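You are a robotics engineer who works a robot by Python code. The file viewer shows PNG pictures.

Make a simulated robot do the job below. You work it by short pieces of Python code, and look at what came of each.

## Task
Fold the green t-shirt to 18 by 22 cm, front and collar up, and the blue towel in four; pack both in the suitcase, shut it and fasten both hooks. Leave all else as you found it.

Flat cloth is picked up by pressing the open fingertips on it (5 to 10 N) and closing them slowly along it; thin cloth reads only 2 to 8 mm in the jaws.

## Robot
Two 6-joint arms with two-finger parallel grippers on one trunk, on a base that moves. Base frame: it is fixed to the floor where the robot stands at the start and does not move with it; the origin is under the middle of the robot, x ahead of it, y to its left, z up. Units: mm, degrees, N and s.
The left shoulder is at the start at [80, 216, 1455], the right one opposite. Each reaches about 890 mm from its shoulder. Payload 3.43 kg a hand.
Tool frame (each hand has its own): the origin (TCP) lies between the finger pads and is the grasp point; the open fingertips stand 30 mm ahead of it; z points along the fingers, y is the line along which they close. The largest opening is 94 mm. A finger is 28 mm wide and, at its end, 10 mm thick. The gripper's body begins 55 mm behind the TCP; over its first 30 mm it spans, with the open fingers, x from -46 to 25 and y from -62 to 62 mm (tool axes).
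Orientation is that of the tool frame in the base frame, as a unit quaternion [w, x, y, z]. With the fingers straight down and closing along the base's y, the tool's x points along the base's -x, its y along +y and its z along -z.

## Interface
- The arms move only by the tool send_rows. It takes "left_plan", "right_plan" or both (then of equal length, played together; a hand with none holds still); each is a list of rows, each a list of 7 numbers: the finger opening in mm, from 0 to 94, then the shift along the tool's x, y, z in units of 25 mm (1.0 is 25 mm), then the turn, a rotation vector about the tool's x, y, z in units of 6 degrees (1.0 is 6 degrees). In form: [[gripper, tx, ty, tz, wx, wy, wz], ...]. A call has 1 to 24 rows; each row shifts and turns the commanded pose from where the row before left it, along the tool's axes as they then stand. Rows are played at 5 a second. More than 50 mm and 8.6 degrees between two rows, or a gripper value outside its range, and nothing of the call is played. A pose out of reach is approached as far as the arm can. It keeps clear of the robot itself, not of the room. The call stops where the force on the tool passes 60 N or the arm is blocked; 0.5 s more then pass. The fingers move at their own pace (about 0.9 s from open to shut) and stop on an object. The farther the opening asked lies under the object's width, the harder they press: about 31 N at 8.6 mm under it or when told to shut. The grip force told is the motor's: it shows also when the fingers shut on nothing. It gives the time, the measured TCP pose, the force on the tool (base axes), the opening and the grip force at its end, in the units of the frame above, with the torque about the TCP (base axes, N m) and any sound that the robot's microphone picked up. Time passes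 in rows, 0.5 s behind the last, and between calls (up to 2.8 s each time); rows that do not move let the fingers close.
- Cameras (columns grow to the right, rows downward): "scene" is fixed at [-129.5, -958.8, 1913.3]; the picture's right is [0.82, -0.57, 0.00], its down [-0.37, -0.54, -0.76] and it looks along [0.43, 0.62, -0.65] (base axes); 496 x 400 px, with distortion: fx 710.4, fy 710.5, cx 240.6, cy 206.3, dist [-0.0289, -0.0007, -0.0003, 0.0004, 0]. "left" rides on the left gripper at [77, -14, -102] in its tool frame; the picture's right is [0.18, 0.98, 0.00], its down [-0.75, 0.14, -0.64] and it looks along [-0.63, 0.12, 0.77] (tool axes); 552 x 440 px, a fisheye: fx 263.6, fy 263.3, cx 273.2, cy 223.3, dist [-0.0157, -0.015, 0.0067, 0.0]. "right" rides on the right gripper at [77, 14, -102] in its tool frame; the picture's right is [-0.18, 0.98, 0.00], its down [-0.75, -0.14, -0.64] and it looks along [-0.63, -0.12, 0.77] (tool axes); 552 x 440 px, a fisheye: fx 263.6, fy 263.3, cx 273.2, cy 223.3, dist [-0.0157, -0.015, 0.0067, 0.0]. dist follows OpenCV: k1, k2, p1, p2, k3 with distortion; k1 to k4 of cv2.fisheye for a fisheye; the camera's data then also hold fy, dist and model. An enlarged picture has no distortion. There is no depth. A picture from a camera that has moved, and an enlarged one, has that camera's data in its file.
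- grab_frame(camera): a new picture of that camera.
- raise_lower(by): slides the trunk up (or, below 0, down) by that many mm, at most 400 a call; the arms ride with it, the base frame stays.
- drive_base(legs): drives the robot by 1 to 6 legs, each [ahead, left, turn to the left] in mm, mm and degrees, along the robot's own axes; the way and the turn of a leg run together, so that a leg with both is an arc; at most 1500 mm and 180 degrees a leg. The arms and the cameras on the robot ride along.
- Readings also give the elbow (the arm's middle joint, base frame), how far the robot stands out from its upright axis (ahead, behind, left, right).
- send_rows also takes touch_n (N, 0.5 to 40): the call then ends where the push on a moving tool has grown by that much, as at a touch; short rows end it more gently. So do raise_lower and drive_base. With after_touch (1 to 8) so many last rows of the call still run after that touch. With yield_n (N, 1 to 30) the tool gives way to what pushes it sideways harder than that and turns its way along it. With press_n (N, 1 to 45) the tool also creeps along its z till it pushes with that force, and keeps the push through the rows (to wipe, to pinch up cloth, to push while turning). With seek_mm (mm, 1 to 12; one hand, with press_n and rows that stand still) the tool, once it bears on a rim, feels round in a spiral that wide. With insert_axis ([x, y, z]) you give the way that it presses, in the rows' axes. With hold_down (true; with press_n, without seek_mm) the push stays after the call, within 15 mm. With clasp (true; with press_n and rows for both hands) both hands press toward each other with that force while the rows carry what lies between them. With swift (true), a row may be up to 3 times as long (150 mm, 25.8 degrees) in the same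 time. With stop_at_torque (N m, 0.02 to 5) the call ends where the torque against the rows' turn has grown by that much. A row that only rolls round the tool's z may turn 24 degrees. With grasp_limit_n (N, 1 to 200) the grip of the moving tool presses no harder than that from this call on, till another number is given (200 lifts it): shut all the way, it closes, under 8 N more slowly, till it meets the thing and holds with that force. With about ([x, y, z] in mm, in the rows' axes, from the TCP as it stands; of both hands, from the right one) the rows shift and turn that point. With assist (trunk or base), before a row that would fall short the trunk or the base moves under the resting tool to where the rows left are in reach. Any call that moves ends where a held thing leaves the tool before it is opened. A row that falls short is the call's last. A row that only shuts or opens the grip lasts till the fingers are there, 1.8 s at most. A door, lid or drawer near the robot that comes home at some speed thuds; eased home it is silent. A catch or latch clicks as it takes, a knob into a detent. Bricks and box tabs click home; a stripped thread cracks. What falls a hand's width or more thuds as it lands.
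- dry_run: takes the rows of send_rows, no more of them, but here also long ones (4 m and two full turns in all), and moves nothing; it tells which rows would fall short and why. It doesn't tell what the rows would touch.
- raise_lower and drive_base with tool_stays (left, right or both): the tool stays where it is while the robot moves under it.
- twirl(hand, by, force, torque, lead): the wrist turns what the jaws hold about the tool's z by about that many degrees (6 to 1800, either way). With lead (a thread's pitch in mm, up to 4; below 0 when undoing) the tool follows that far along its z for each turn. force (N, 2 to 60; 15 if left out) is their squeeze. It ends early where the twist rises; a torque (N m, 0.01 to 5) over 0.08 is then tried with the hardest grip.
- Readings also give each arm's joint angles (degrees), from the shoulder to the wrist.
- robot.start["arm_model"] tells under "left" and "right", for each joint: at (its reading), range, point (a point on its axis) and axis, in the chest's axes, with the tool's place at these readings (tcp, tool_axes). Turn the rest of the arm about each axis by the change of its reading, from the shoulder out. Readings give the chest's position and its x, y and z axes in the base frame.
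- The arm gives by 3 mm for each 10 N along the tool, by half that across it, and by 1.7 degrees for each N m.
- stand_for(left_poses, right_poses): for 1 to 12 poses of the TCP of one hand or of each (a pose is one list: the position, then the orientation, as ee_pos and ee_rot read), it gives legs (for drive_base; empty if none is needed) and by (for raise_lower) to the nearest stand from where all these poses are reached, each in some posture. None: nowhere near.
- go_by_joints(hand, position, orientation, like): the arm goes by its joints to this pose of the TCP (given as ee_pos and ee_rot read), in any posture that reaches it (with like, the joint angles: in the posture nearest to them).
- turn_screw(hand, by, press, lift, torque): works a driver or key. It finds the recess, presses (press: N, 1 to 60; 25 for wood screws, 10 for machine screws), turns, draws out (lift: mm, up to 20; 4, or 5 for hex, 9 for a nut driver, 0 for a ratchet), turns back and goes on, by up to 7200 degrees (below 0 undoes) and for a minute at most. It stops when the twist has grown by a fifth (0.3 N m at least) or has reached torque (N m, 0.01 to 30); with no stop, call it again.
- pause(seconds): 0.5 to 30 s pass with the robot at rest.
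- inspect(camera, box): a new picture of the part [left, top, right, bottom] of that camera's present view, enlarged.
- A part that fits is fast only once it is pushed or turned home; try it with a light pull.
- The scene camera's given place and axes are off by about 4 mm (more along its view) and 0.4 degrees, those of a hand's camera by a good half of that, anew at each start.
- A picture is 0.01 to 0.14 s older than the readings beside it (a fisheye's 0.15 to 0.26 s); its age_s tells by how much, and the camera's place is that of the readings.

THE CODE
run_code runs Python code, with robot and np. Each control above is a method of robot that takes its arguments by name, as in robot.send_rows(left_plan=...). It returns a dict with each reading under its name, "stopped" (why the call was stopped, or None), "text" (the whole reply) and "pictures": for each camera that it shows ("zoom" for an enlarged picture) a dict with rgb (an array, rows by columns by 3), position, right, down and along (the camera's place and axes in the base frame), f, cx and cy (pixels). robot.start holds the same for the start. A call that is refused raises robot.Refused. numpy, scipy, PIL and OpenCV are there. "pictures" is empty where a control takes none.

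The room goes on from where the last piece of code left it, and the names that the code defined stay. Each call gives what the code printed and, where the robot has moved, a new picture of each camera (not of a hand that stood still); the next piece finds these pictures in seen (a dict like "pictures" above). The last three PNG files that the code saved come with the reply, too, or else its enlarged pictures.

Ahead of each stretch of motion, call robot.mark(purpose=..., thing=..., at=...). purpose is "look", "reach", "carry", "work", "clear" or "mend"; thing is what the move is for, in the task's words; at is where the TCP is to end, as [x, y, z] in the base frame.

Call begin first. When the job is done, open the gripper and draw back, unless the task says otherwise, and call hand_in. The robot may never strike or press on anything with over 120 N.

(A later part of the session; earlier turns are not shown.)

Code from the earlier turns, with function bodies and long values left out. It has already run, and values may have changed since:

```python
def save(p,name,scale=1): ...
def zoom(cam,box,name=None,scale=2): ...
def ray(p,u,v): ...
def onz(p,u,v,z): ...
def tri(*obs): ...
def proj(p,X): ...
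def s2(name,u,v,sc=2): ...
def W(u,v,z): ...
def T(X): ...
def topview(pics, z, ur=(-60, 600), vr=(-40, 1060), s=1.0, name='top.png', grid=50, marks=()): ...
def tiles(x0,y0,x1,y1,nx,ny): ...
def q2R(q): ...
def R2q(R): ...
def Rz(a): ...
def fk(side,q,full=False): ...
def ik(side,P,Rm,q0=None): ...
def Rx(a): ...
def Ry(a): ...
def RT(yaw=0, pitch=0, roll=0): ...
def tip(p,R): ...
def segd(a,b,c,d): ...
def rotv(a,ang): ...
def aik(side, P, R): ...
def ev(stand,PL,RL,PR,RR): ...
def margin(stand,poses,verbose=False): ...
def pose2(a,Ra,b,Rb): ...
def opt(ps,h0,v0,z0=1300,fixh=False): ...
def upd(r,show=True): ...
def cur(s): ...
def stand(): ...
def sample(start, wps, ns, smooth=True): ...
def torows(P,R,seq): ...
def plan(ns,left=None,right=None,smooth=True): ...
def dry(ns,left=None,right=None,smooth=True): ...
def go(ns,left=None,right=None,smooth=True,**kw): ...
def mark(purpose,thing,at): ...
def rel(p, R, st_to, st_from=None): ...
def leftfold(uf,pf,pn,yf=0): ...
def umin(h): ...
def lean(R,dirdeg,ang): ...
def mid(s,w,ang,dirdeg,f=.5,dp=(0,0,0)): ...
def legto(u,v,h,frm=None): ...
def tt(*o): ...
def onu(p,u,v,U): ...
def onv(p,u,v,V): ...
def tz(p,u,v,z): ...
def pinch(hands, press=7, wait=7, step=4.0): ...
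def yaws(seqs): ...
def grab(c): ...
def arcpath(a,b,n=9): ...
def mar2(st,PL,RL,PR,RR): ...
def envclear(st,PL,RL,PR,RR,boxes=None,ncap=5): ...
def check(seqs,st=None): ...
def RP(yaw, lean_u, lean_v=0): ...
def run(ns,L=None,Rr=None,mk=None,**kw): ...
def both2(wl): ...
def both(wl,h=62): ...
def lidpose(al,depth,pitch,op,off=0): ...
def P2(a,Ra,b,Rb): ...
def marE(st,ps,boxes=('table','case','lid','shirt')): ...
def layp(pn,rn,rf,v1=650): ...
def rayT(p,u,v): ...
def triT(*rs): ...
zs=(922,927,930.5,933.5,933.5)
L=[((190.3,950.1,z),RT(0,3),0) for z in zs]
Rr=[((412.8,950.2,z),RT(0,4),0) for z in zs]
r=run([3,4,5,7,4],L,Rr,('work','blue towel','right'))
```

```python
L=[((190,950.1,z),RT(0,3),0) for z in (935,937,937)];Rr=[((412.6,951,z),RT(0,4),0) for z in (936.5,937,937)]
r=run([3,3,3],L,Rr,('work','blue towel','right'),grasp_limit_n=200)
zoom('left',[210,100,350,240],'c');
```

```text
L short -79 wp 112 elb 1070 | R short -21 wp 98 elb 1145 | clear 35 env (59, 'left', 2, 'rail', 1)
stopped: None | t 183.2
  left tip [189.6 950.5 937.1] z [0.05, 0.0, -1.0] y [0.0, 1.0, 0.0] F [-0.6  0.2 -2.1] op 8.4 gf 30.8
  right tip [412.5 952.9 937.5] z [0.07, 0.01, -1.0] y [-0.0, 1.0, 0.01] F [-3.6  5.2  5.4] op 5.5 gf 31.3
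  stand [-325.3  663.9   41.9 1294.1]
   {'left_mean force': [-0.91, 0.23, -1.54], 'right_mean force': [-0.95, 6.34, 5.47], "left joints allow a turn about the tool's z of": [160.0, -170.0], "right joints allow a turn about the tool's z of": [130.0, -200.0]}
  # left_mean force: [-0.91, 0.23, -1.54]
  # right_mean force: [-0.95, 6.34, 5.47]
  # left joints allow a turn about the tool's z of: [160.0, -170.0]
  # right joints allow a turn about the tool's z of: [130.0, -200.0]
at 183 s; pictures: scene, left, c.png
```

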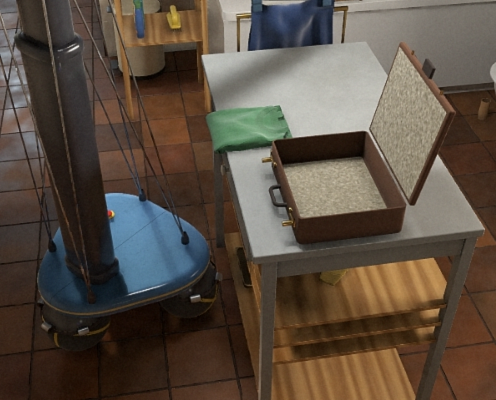

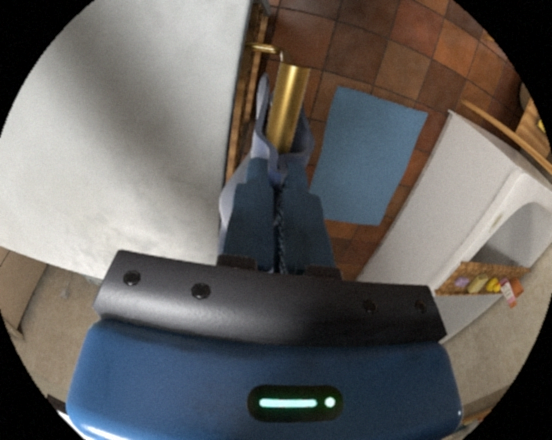

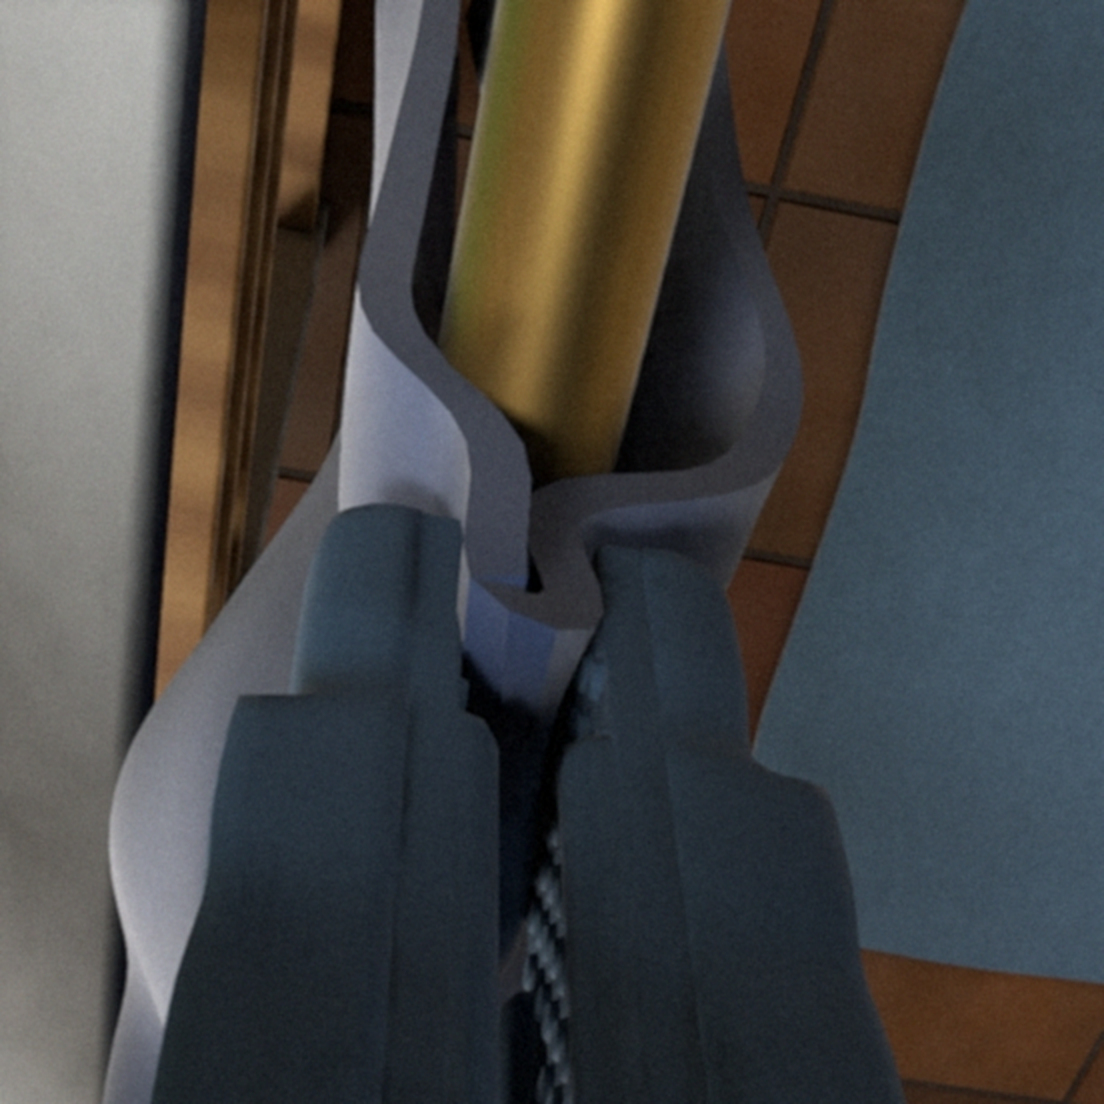

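```python
mark('carry','blue towel',(411,951,1172))
upd(robot.raise_lower(by=205))
zoom('scene',[215,0,375,100],'e')
```

```text
stopped: None | t 186.3
  left tip [ 190.3  949.3 1141.3] z [0.05, 0.0, -1.0] y [0.01, 1.0, 0.0] F [-0.3  1.2 -1.8] op 8.2 gf 31.0
  right tip [ 413.2  948.9 1138.4] z [0.06, -0.0, -1.0] y [-0.0, 1.0, -0.0] F [-1.4  1.4  1.3] op 5.3 gf 31.2
  stand [-325.3  663.9   41.9 1498.3]
at 186 s; pictures: scene, right, left, e.png
```

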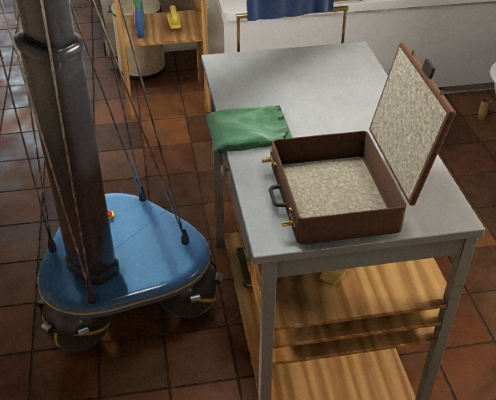

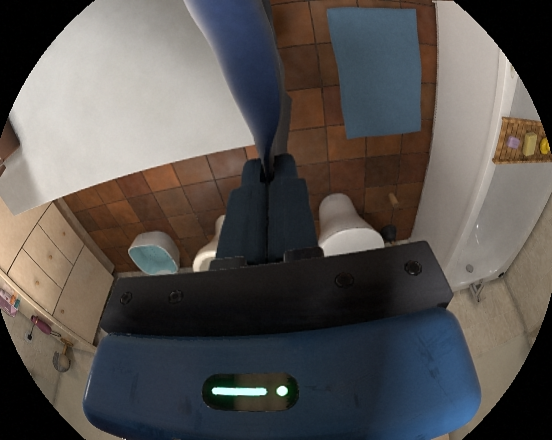

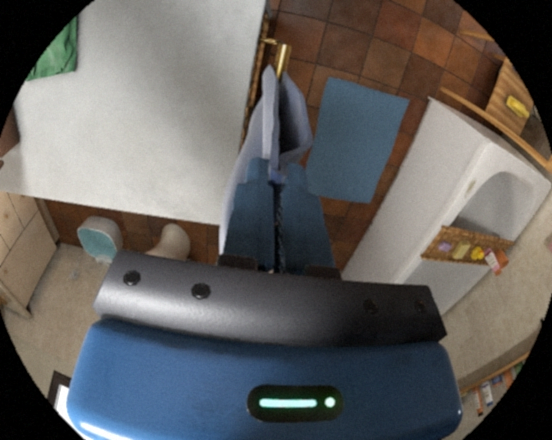

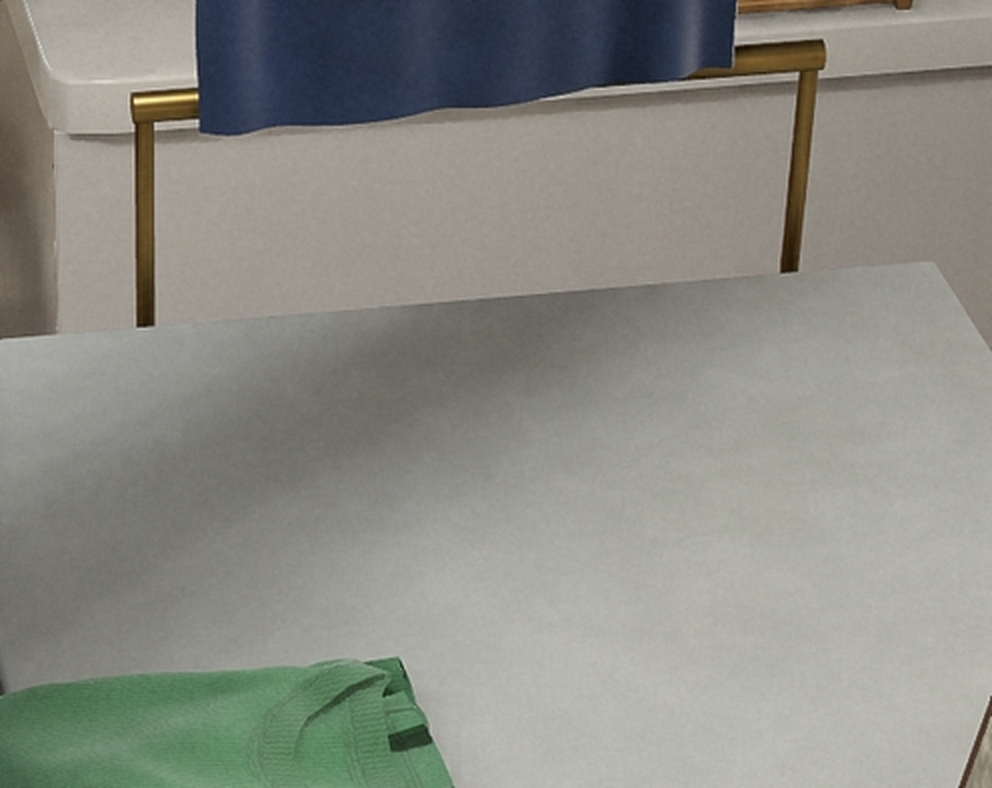

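```python
s0=stand();s1=(s0[0]-40,s0[1]-70,s0[2]);s2_=(s0[0]-198,s0[1]-82,s0[2])
mark('carry','blue towel',(213,868,1085))
upd(robot.drive_base(legs=[legto(*s1),legto(*s2_,frm=s1)]))
upd(robot.raise_lower(by=-82))
zoom('scene',[175,0,335,130],'e')
```

```text
stopped: None | t 189.0
  left tip [ -11.5  872.4 1142.7] z [0.05, -0.0, -1.0] y [0.01, 1.0, -0.0] F [ 1.  -0.1 -1.7] op 8.2 gf 30.5
  right tip [ 211.2  872.1 1140.1] z [0.07, -0.01, -1.0] y [-0.0, 1.0, -0.01] F [-1.4  0.4  1. ] op 5.3 gf 31.1
  stand [-528.   587.3   41.4 1498.4]
stopped: None | t 190.6
  left tip [  -7.8  869.6 1060.9] z [0.05, -0.0, -1.0] y [0.01, 1.0, -0.0] F [-0.2  0.4 -0.3] op 8.2 gf 30.6
  right tip [ 214.7  868.6 1057.8] z [0.07, -0.0, -1.0] y [-0.0, 1.0, -0.0] F [-2.4  1.5 -0.1] op 5.3 gf 30.9
  stand [-527.3  587.1   41.3 1416.9]
at 191 s; pictures: scene, right, left, e.png
```

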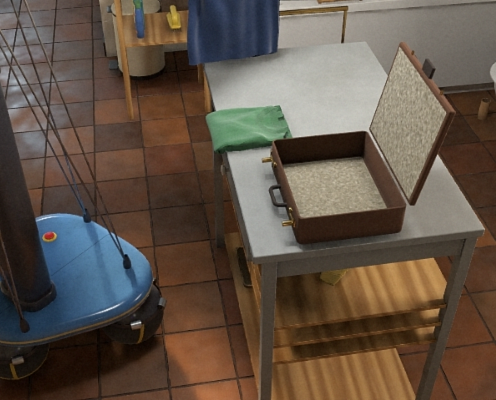

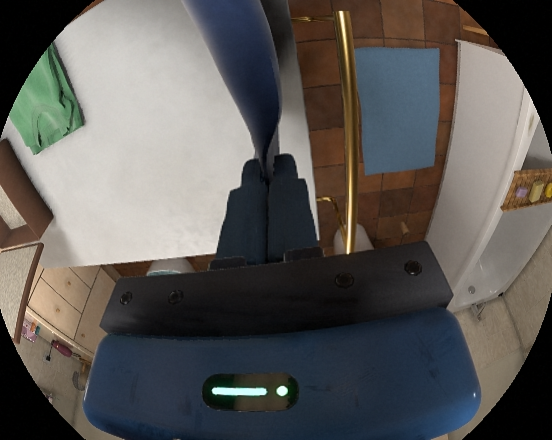

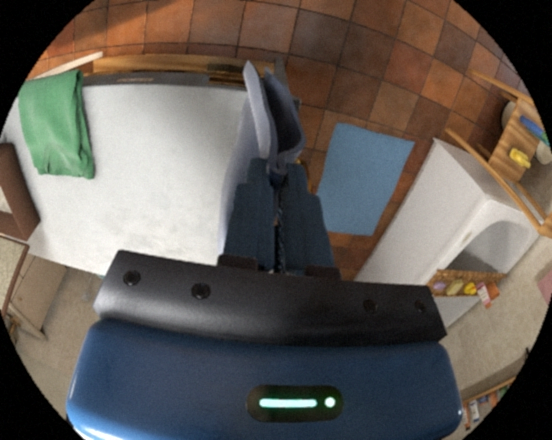

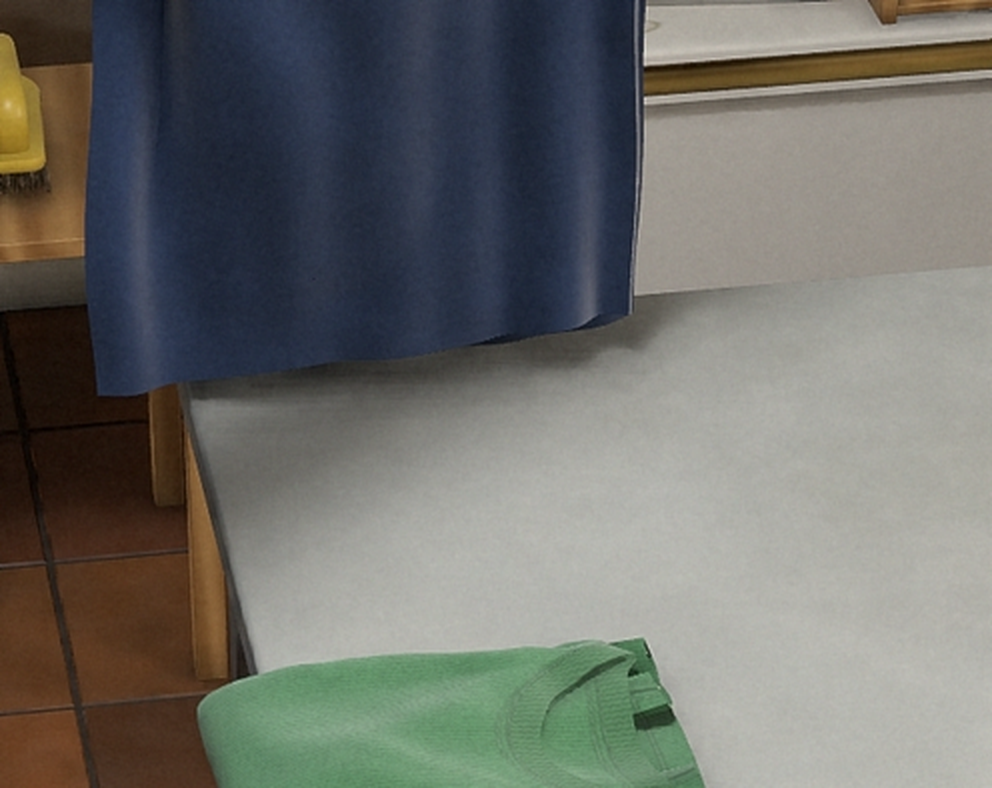

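```python
def laypath(rn,rf,v1):
    L=[((-5,838,1043),RT(0,6),0),((-3,785,995),RT(0,9,rn*.3),0),((-3,690,895),RT(0,9,rn*.8),0),((-3,v1,836),RT(0,6,rn),0)]
    Rr=[((218,838,1040),RT(0,6),0),((220,785,992),RT(0,7,rf*.25),0),((220,690,892),RT(0,7,rf*.7),0),((220,v1,836),RT(0,5,rf),0)]
    return L,Rr
ns=[3,4,7,5]
for rn,rf in((15,35),(8,35),(0,35),(-6,35),(-12,35)):
    L,Rr=laypath(rn,rf,636);pl,sq=plan(ns,L,Rr);check(sq);t=robot.dry_run(**pl)['text'];print(rn,t[:150])
    if t.startswith('every'): break
```

```text
L short 34 wp 111 elb 1159 | R short -24 wp 99 elb 1118 | clear -5 env (12, 'right', 3, 'shirt', 19)
15 left hand would fall short: row 14, 15, 16, 17, 18, 19 (row 14: the arm would meet the robot's body; short by 7.0 mm and 0.0 degrees; no clear posture
L short 23 wp 111 elb 1158 | R short -24 wp 99 elb 1118 | clear 20 env (12, 'right', 3, 'shirt', 19)
8 left hand would fall short: row 16, 17, 18, 19 (row 16: the arm would meet the robot's body; short by 17.0 mm and 1.0 degrees; no clear posture reache
L short 14 wp 111 elb 1156 | R short -24 wp 99 elb 1118 | clear 30 env (12, 'right', 3, 'shirt', 19)
0 left hand would fall short: row 17, 18, 19 (row 17: the arm would meet the robot's body; short by 7.0 mm and 0.0 degrees; no clear posture reaches the
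L short 9 wp 111 elb 1155 | R short -24 wp 99 elb 1118 | clear 30 env (12, 'right', 3, 'shirt', 19)
-6 left hand would fall short: row 19 (row 19: the arm would meet the robot's body; short by 15.0 mm and 1.0 degrees; the last pose is in reach with the 
L short 6 wp 111 elb 1154 | R short -24 wp 99 elb 1118 | clear 30 env (12, 'right', 3, 'shirt', 19)
-12 left hand would fall short: row 19 (row 19: the arm is stretched; short by 4.0 mm and 0.0 degrees; the last pose is in reach with the trunk moved by -
at 194 s; pictures: scene
```

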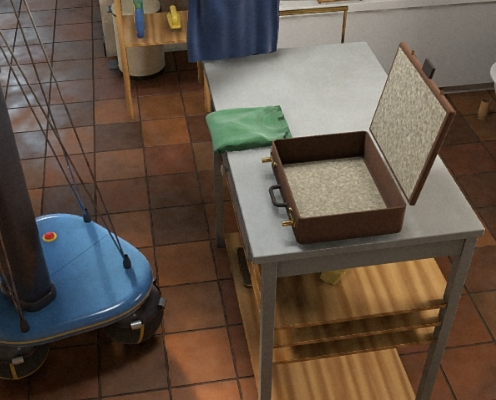

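```python
def laypath(rn,rf,v1,pn):
    L=[((-5,842,1044),RT(0,6),0),((-3,792,996),RT(0,9,rn*.3),0),((-3,700,897),RT(0,max(9,pn),rn*.8),0),((-3,v1,836),RT(0,pn,rn),0)]
    Rr=[((218,842,1041),RT(0,6),0),((220,792,993),RT(0,7,rf*.25),0),((220,700,894),RT(0,7,rf*.7),0),((220,v1,836),RT(0,5,rf),0)]
    return L,Rr
ok=None
for v1,pn,rn in((646,10,0),(646,10,-4),(646,10,-7),(646,12,-10),(652,10,-6)):
    L,Rr=laypath(rn,30,v1,pn);pl,sq=plan(ns,L,Rr);check(sq);t=robot.dry_run(**pl)['text'];print(v1,pn,rn,t[:120])
    if t.startswith('every'): ok=1;break
if ok:
    r=run(ns,L,Rr,('carry','blue towel','right'))
    zoom('scene',[175,20,335,150],'e')
    topview([grab('right')],826,ur=(-80,300),vr=(550,930),s=2.4,name='top.png',grid=25)
    topview([grab('left')],826,ur=(-80,300),vr=(550,930),s=2.4,name='top2.png',grid=25);
```

```text
L short -1 wp 111 elb 1154 | R short -23 wp 99 elb 1121 | clear 31 env (19, 'right', 3, 'shirt', 19)
646 10 0 left hand would fall short: row 19 (row 19: the arm would meet the robot's body; short by 15.0 mm and 0.0 degrees; no cl
L short -4 wp 111 elb 1153 | R short -23 wp 99 elb 1121 | clear 31 env (19, 'right', 3, 'shirt', 19)
646 10 -4 every row is in reach
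L short -4 wp 111 elb 1153 | R short -23 wp 99 elb 1121 | clear 31 env (19, 'right', 3, 'shirt', 19)
stopped: None | t 200.3
  left tip [ -3.2 645.1 835.9] z [0.18, -0.07, -0.98] y [-0.0, 1.0, -0.07] F [0.7 3.4 1.4] op 8.4 gf 30.5
  right tip [219.4 645.  836.8] z [0.09, 0.5, -0.86] y [-0.0, 0.86, 0.5] F [-2.9  2.   3. ] op 5.8 gf 30.6
  stand [-527.3  587.1   41.3 1417. ]
   {"left joints allow a turn about the tool's z of": [0.0, 0.0], "right joints allow a turn about the tool's z of": [170.0, -170.0]}
  # left joints allow a turn about the tool's z of: [0.0, 0.0]
  # right joints allow a turn about the tool's z of: [170.0, -170.0]
at 201 s; pictures: scene, right, left, e.png, top.png, top2.png
```

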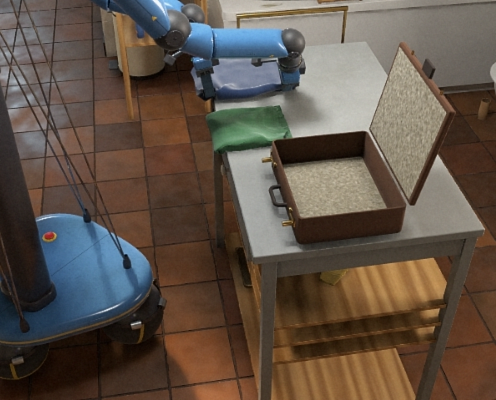

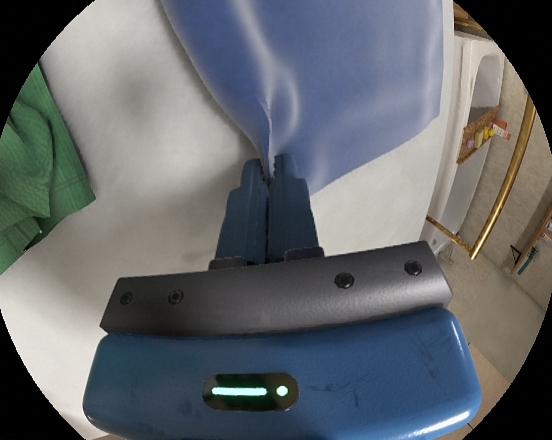

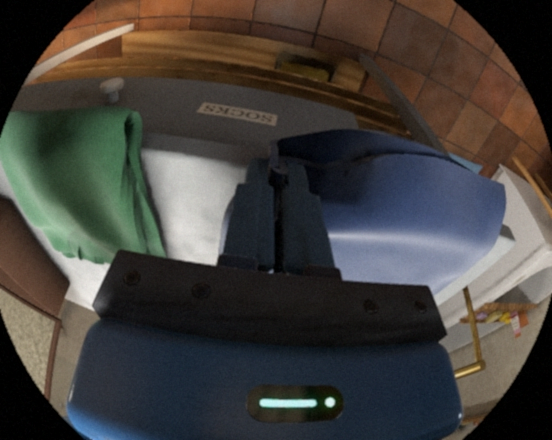

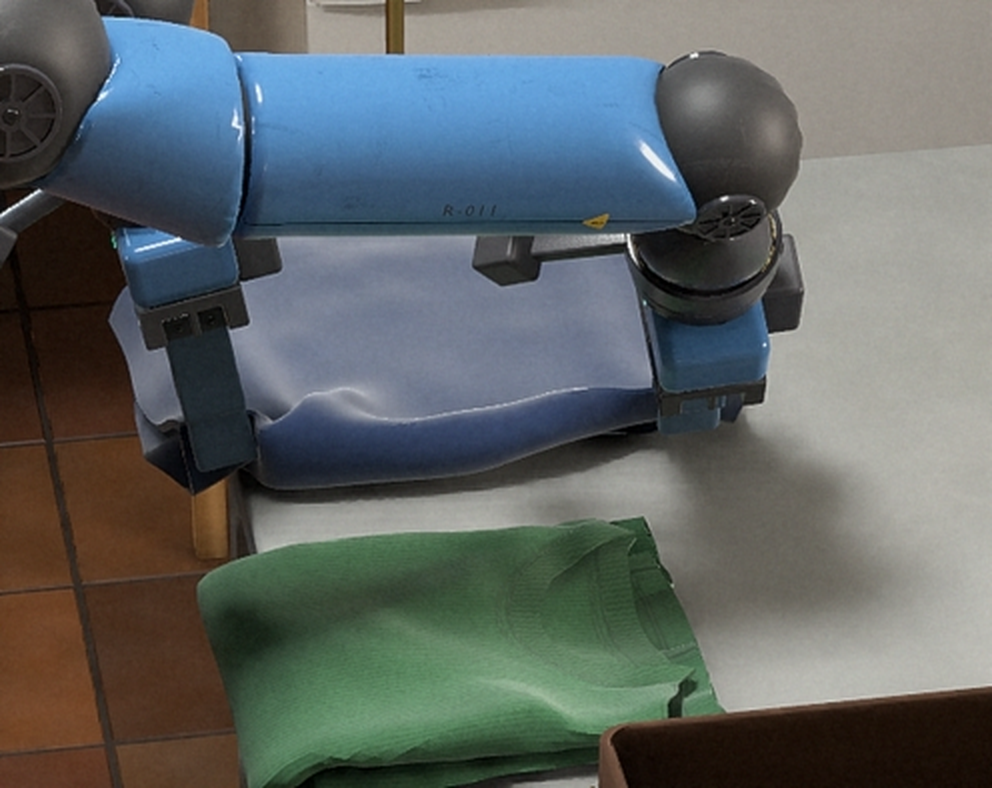

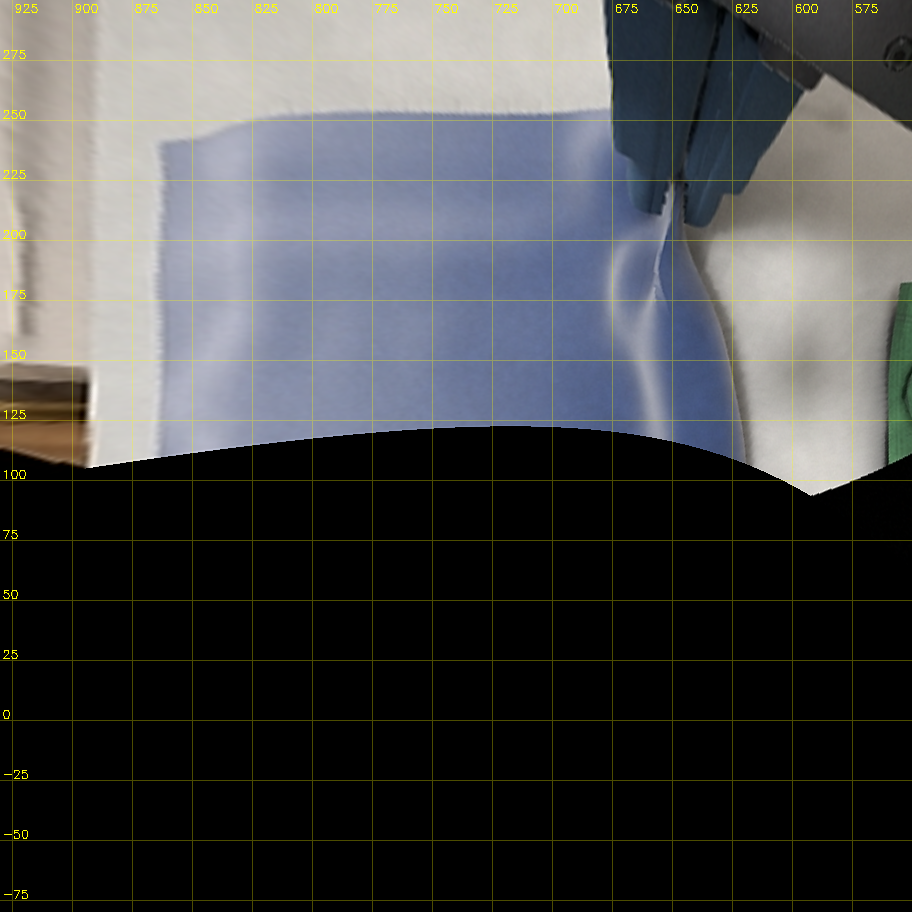

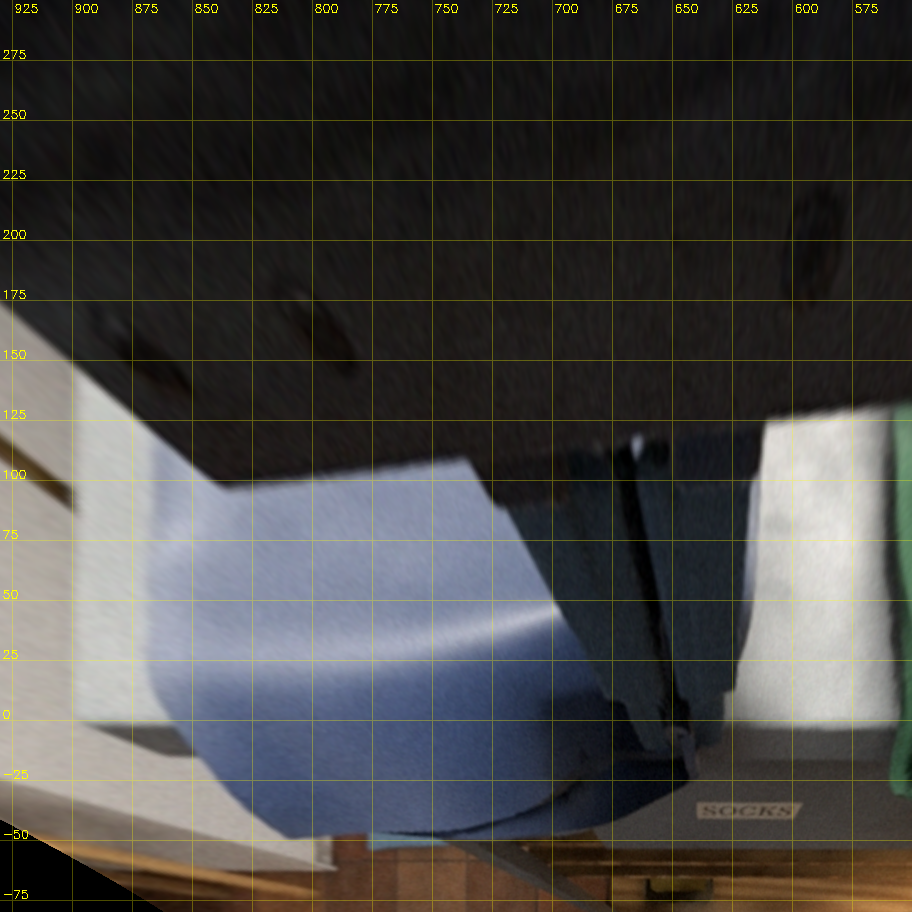

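```python
zoom('left',[230,90,520,280],'c');zoom('scene',[185,45,245,110],'e');
```

```text
at 201 s; pictures: c.png, e.png
```

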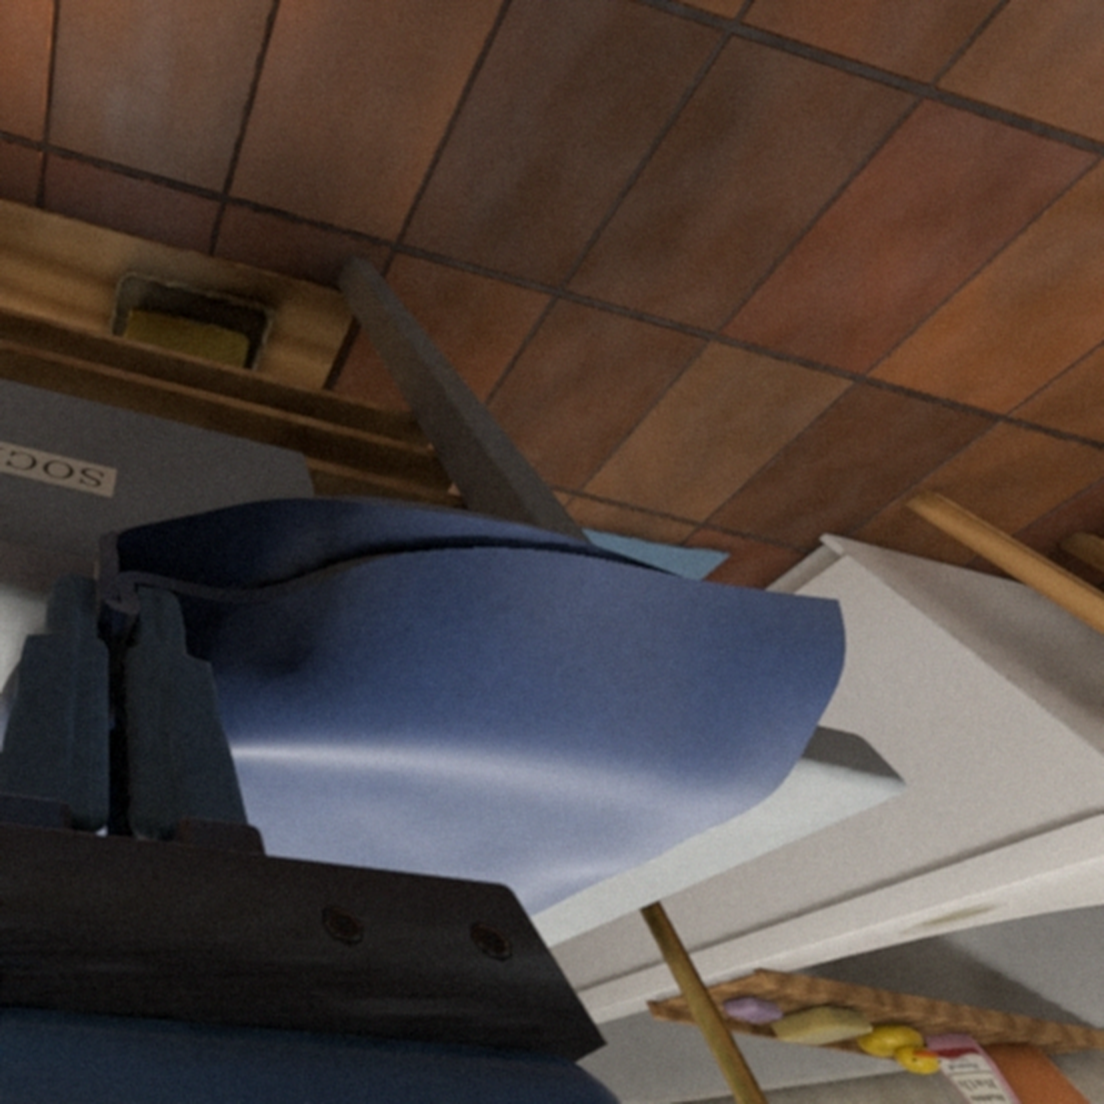

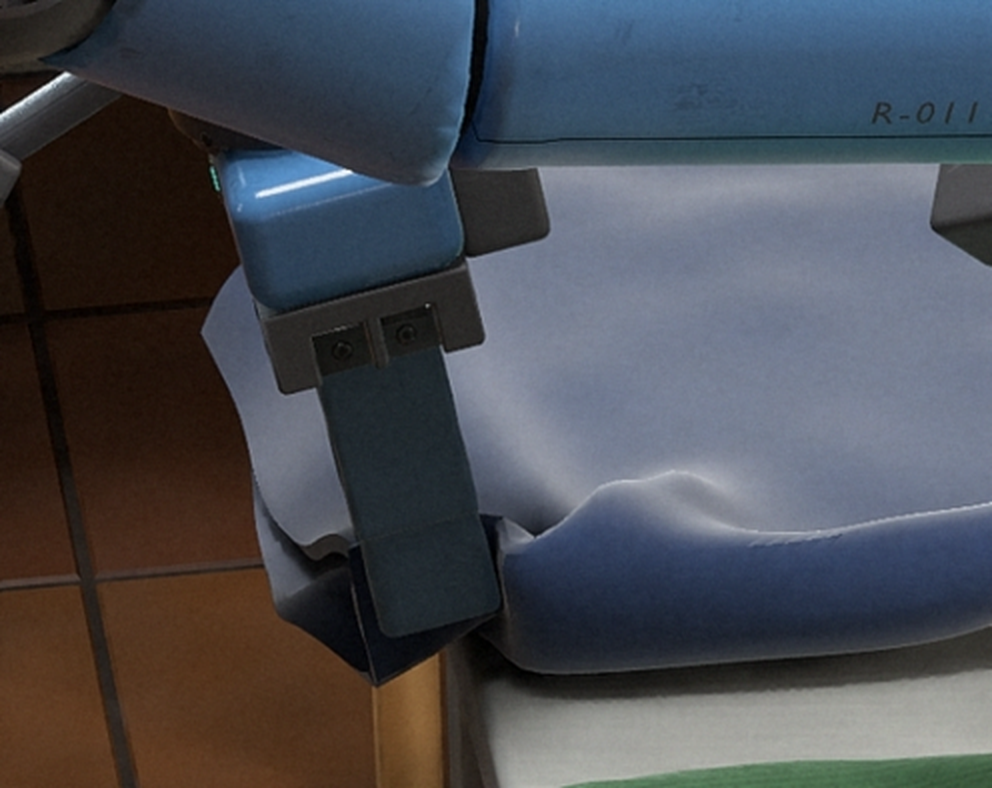

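```python
Pl,Rl=cur('left');Pr,Rr_=cur('right')
L=[((-3,645,837),Rl,16),((-3,646,840),Rl,32),((-5,650,862),RT(0,12,-4),40),((-15,700,915),RP(-25,24),46),((-30,838,935),RP(-80,40),60)]
Rr=[((219,648,839),Rr_,14),((219,646,842),Rr_,26),((218,620,860),RT(0,7,27),34),((170,620,915),RP(25,22,12),46),((0,652,935),RP(80,40),60)]
ns=[2,2,2,5,9]
r=run(ns,L,Rr,('clear','blue towel','right'))
zoom('scene',[175,20,335,150],'e')
topview([grab('right')],826,ur=(-80,300),vr=(550,930),s=2.4,name='top.png',grid=25)
topview([grab('left')],826,ur=(-80,300),vr=(550,930),s=2.4,name='top2.png',grid=25);
```

```text
L short -5 wp 78 elb 1071 | R short -38 wp 84 elb 1053 | clear 62 env (20, 'right', 3, 'shirt', 1)
stopped: None | t 205.9
  left tip [-31.  839.4 933.8] z [0.64, -0.0, -0.77] y [0.75, 0.17, 0.63] F [1.5 3.1 1.1] op 60.2 gf 0.1
  right tip [ -0.2 654.3 935.3] z [0.64, -0.01, -0.77] y [-0.76, 0.17, -0.63] F [-0.8  0.7  1.2] op 58.3 gf 0.0
  stand [-527.3  587.1   41.3 1416.8]
   {"left joints allow a turn about the tool's z of": [80.0, -250.0], "right joints allow a turn about the tool's z of": [200.0, -130.0]}
  # left joints allow a turn about the tool's z of: [80.0, -250.0]
  # right joints allow a turn about the tool's z of: [200.0, -130.0]
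at 206 s; pictures: scene, right, left, e.png, top.png, top2.png
```

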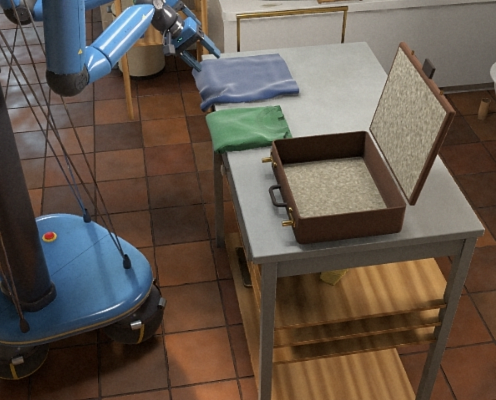

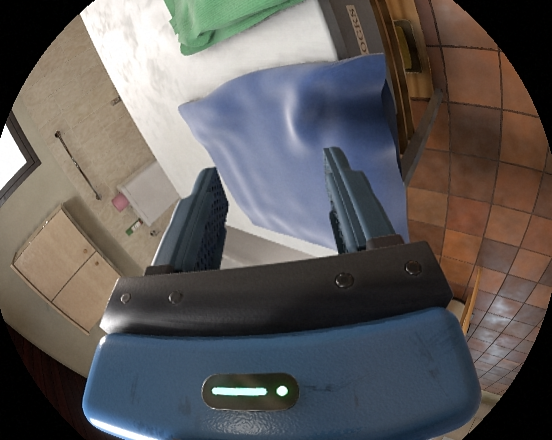

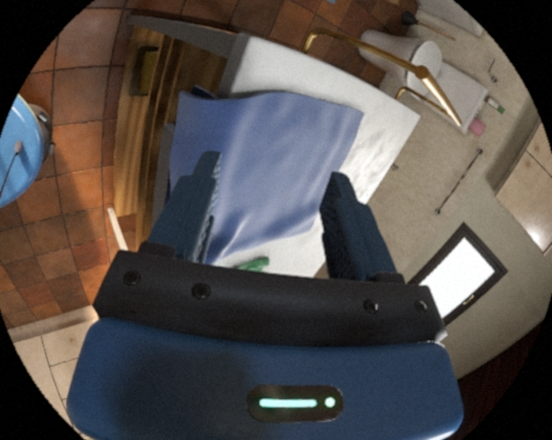

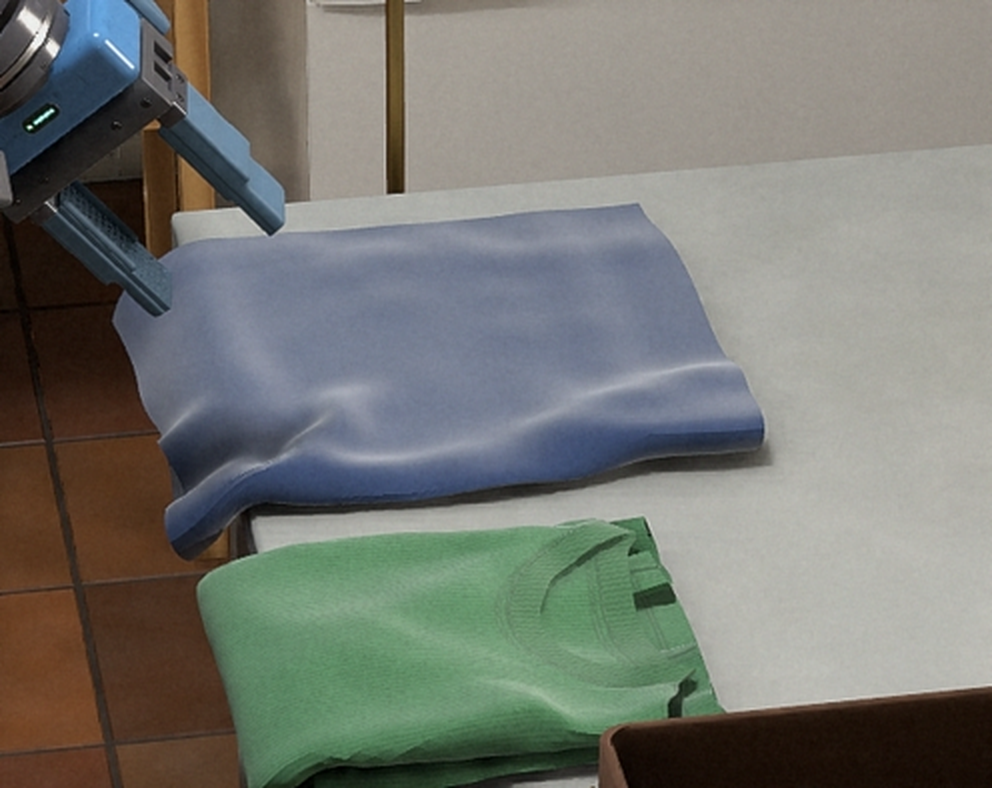

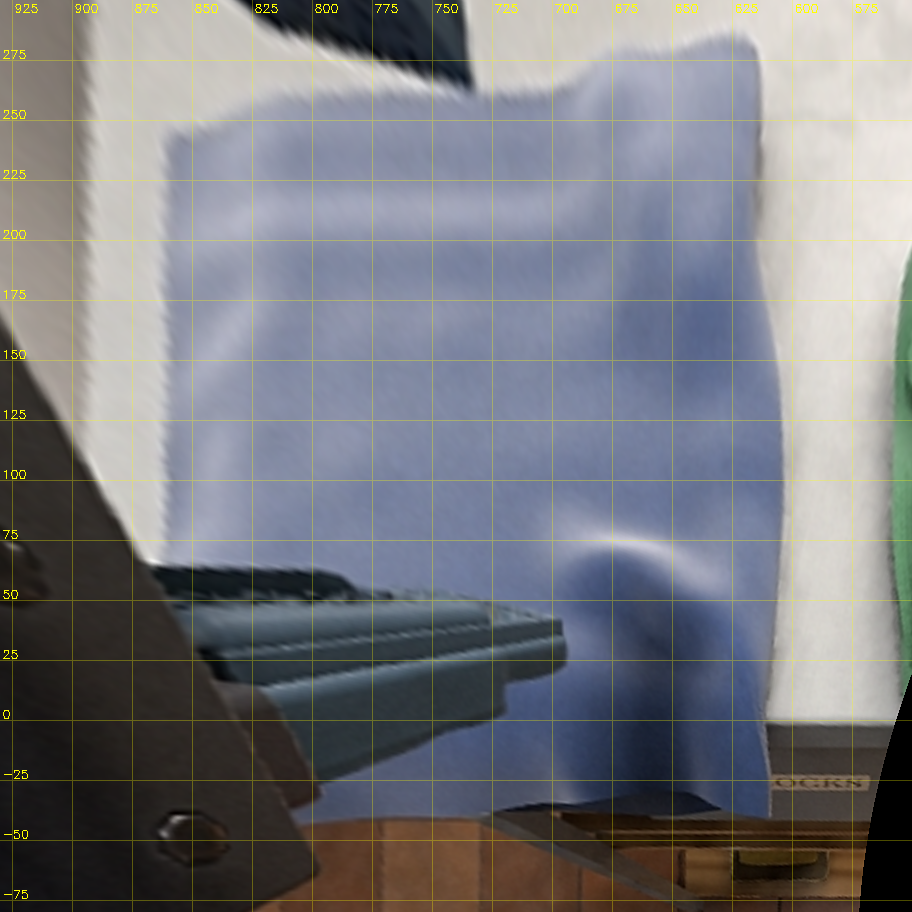

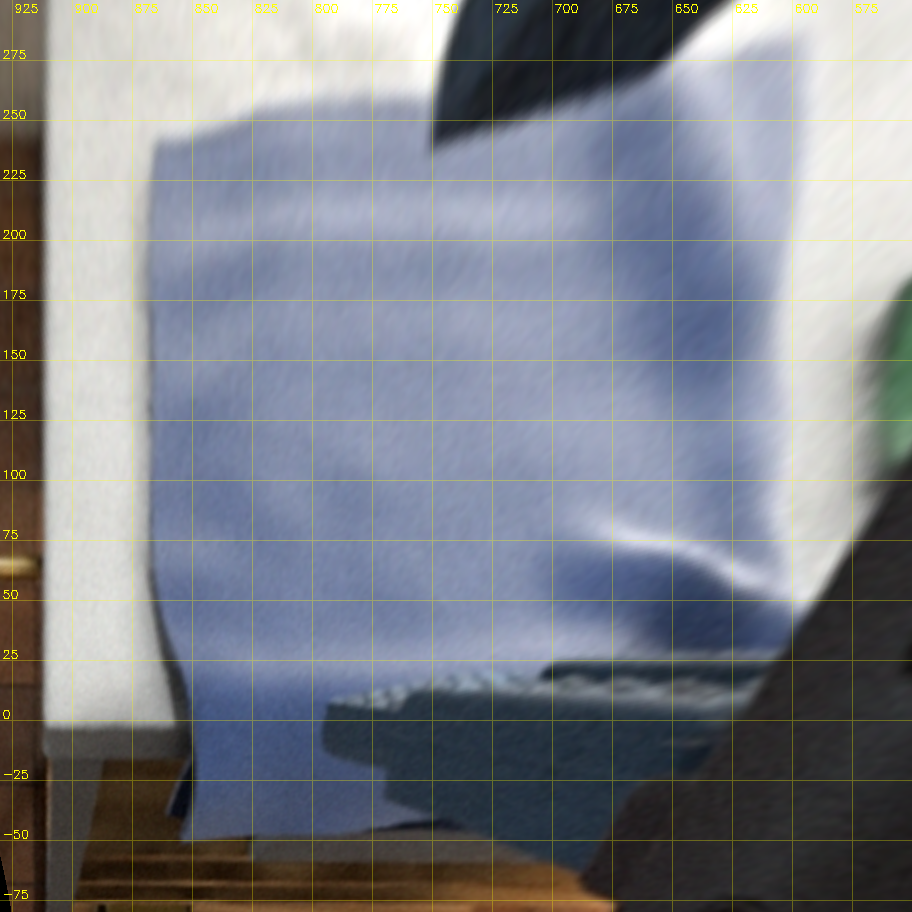

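```python
mark('reach','blue towel',(-110,838,815))
upd(robot.drive_base(legs=[legto(-590,740,0)],tool_stays='both'))
L=[((-70,838,935),RP(-90,62),70),((-80,838,930),RP(-90,88),84)];Rr=[((-60,642,935),RP(90,62),70),((-80,642,930),RP(90,88),84)]
r=run([4,4],L,Rr,('reach','blue towel'))
if r:
    upd(robot.raise_lower(by=-120))
    zoom('scene',[150,20,310,150],'a');zoom('left',[170,40,370,280],'b');zoom('right',[185,40,385,280],'c');
```

```text
stopped: None | t 212.1
  left tip [-34.7 847.5 934.1] z [0.64, 0.0, -0.77] y [0.75, 0.18, 0.63] F [ 1.6 -1.6 -0.7] op 60.2 gf 0.1
  right tip [ -2.1 662.2 935.3] z [0.64, 0.0, -0.77] y [-0.76, 0.17, -0.63] F [-1.3  2.1  2. ] op 58.3 gf 0.0
  stand [-587.4  740.6    0.9 1416.9]
L short -153 wp 63 elb 1053 | R short -156 wp 63 elb 1053 | clear 92 env (140, 'right', 3, 'shirt', 8)
stopped: None | t 214.8
  left tip [-80.  837.3 929.9] z [1.0, 0.0, -0.04] y [0.04, 0.0, 1.0] F [3.7 0.1 3.1] op 84.2 gf 0.0
  right tip [-79.5 640.4 930.1] z [1.0, -0.0, -0.03] y [-0.03, -0.0, -1.0] F [1.5 2.  4.5] op 83.8 gf 0.1
  stand [-587.4  740.7    0.9 1416.9]
   {"left joints allow a turn about the tool's z of": [190.0, -140.0], "right joints allow a turn about the tool's z of": [140.0, -200.0]}
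  # left joints allow a turn about the tool's z of: [190.0, -140.0]
  # right joints allow a turn about the tool's z of: [140.0, -200.0]
stopped: None | t 216.8
  left tip [-79.3 837.  810.1] z [1.0, 0.0, -0.04] y [0.04, 0.0, 1.0] F [ 3.3 -0.2  2.2] op 84.2 gf 0.0
  right tip [-79.6 640.7 810.7] z [1.0, -0.0, -0.03] y [-0.03, -0.0, -1.0] F [0.3 0.7 4.7] op 83.8 gf 0.0
  stand [-587.4  740.6    0.9 1296.9]
at 217 s; pictures: scene, right, left, a.png, b.png, c.png
```

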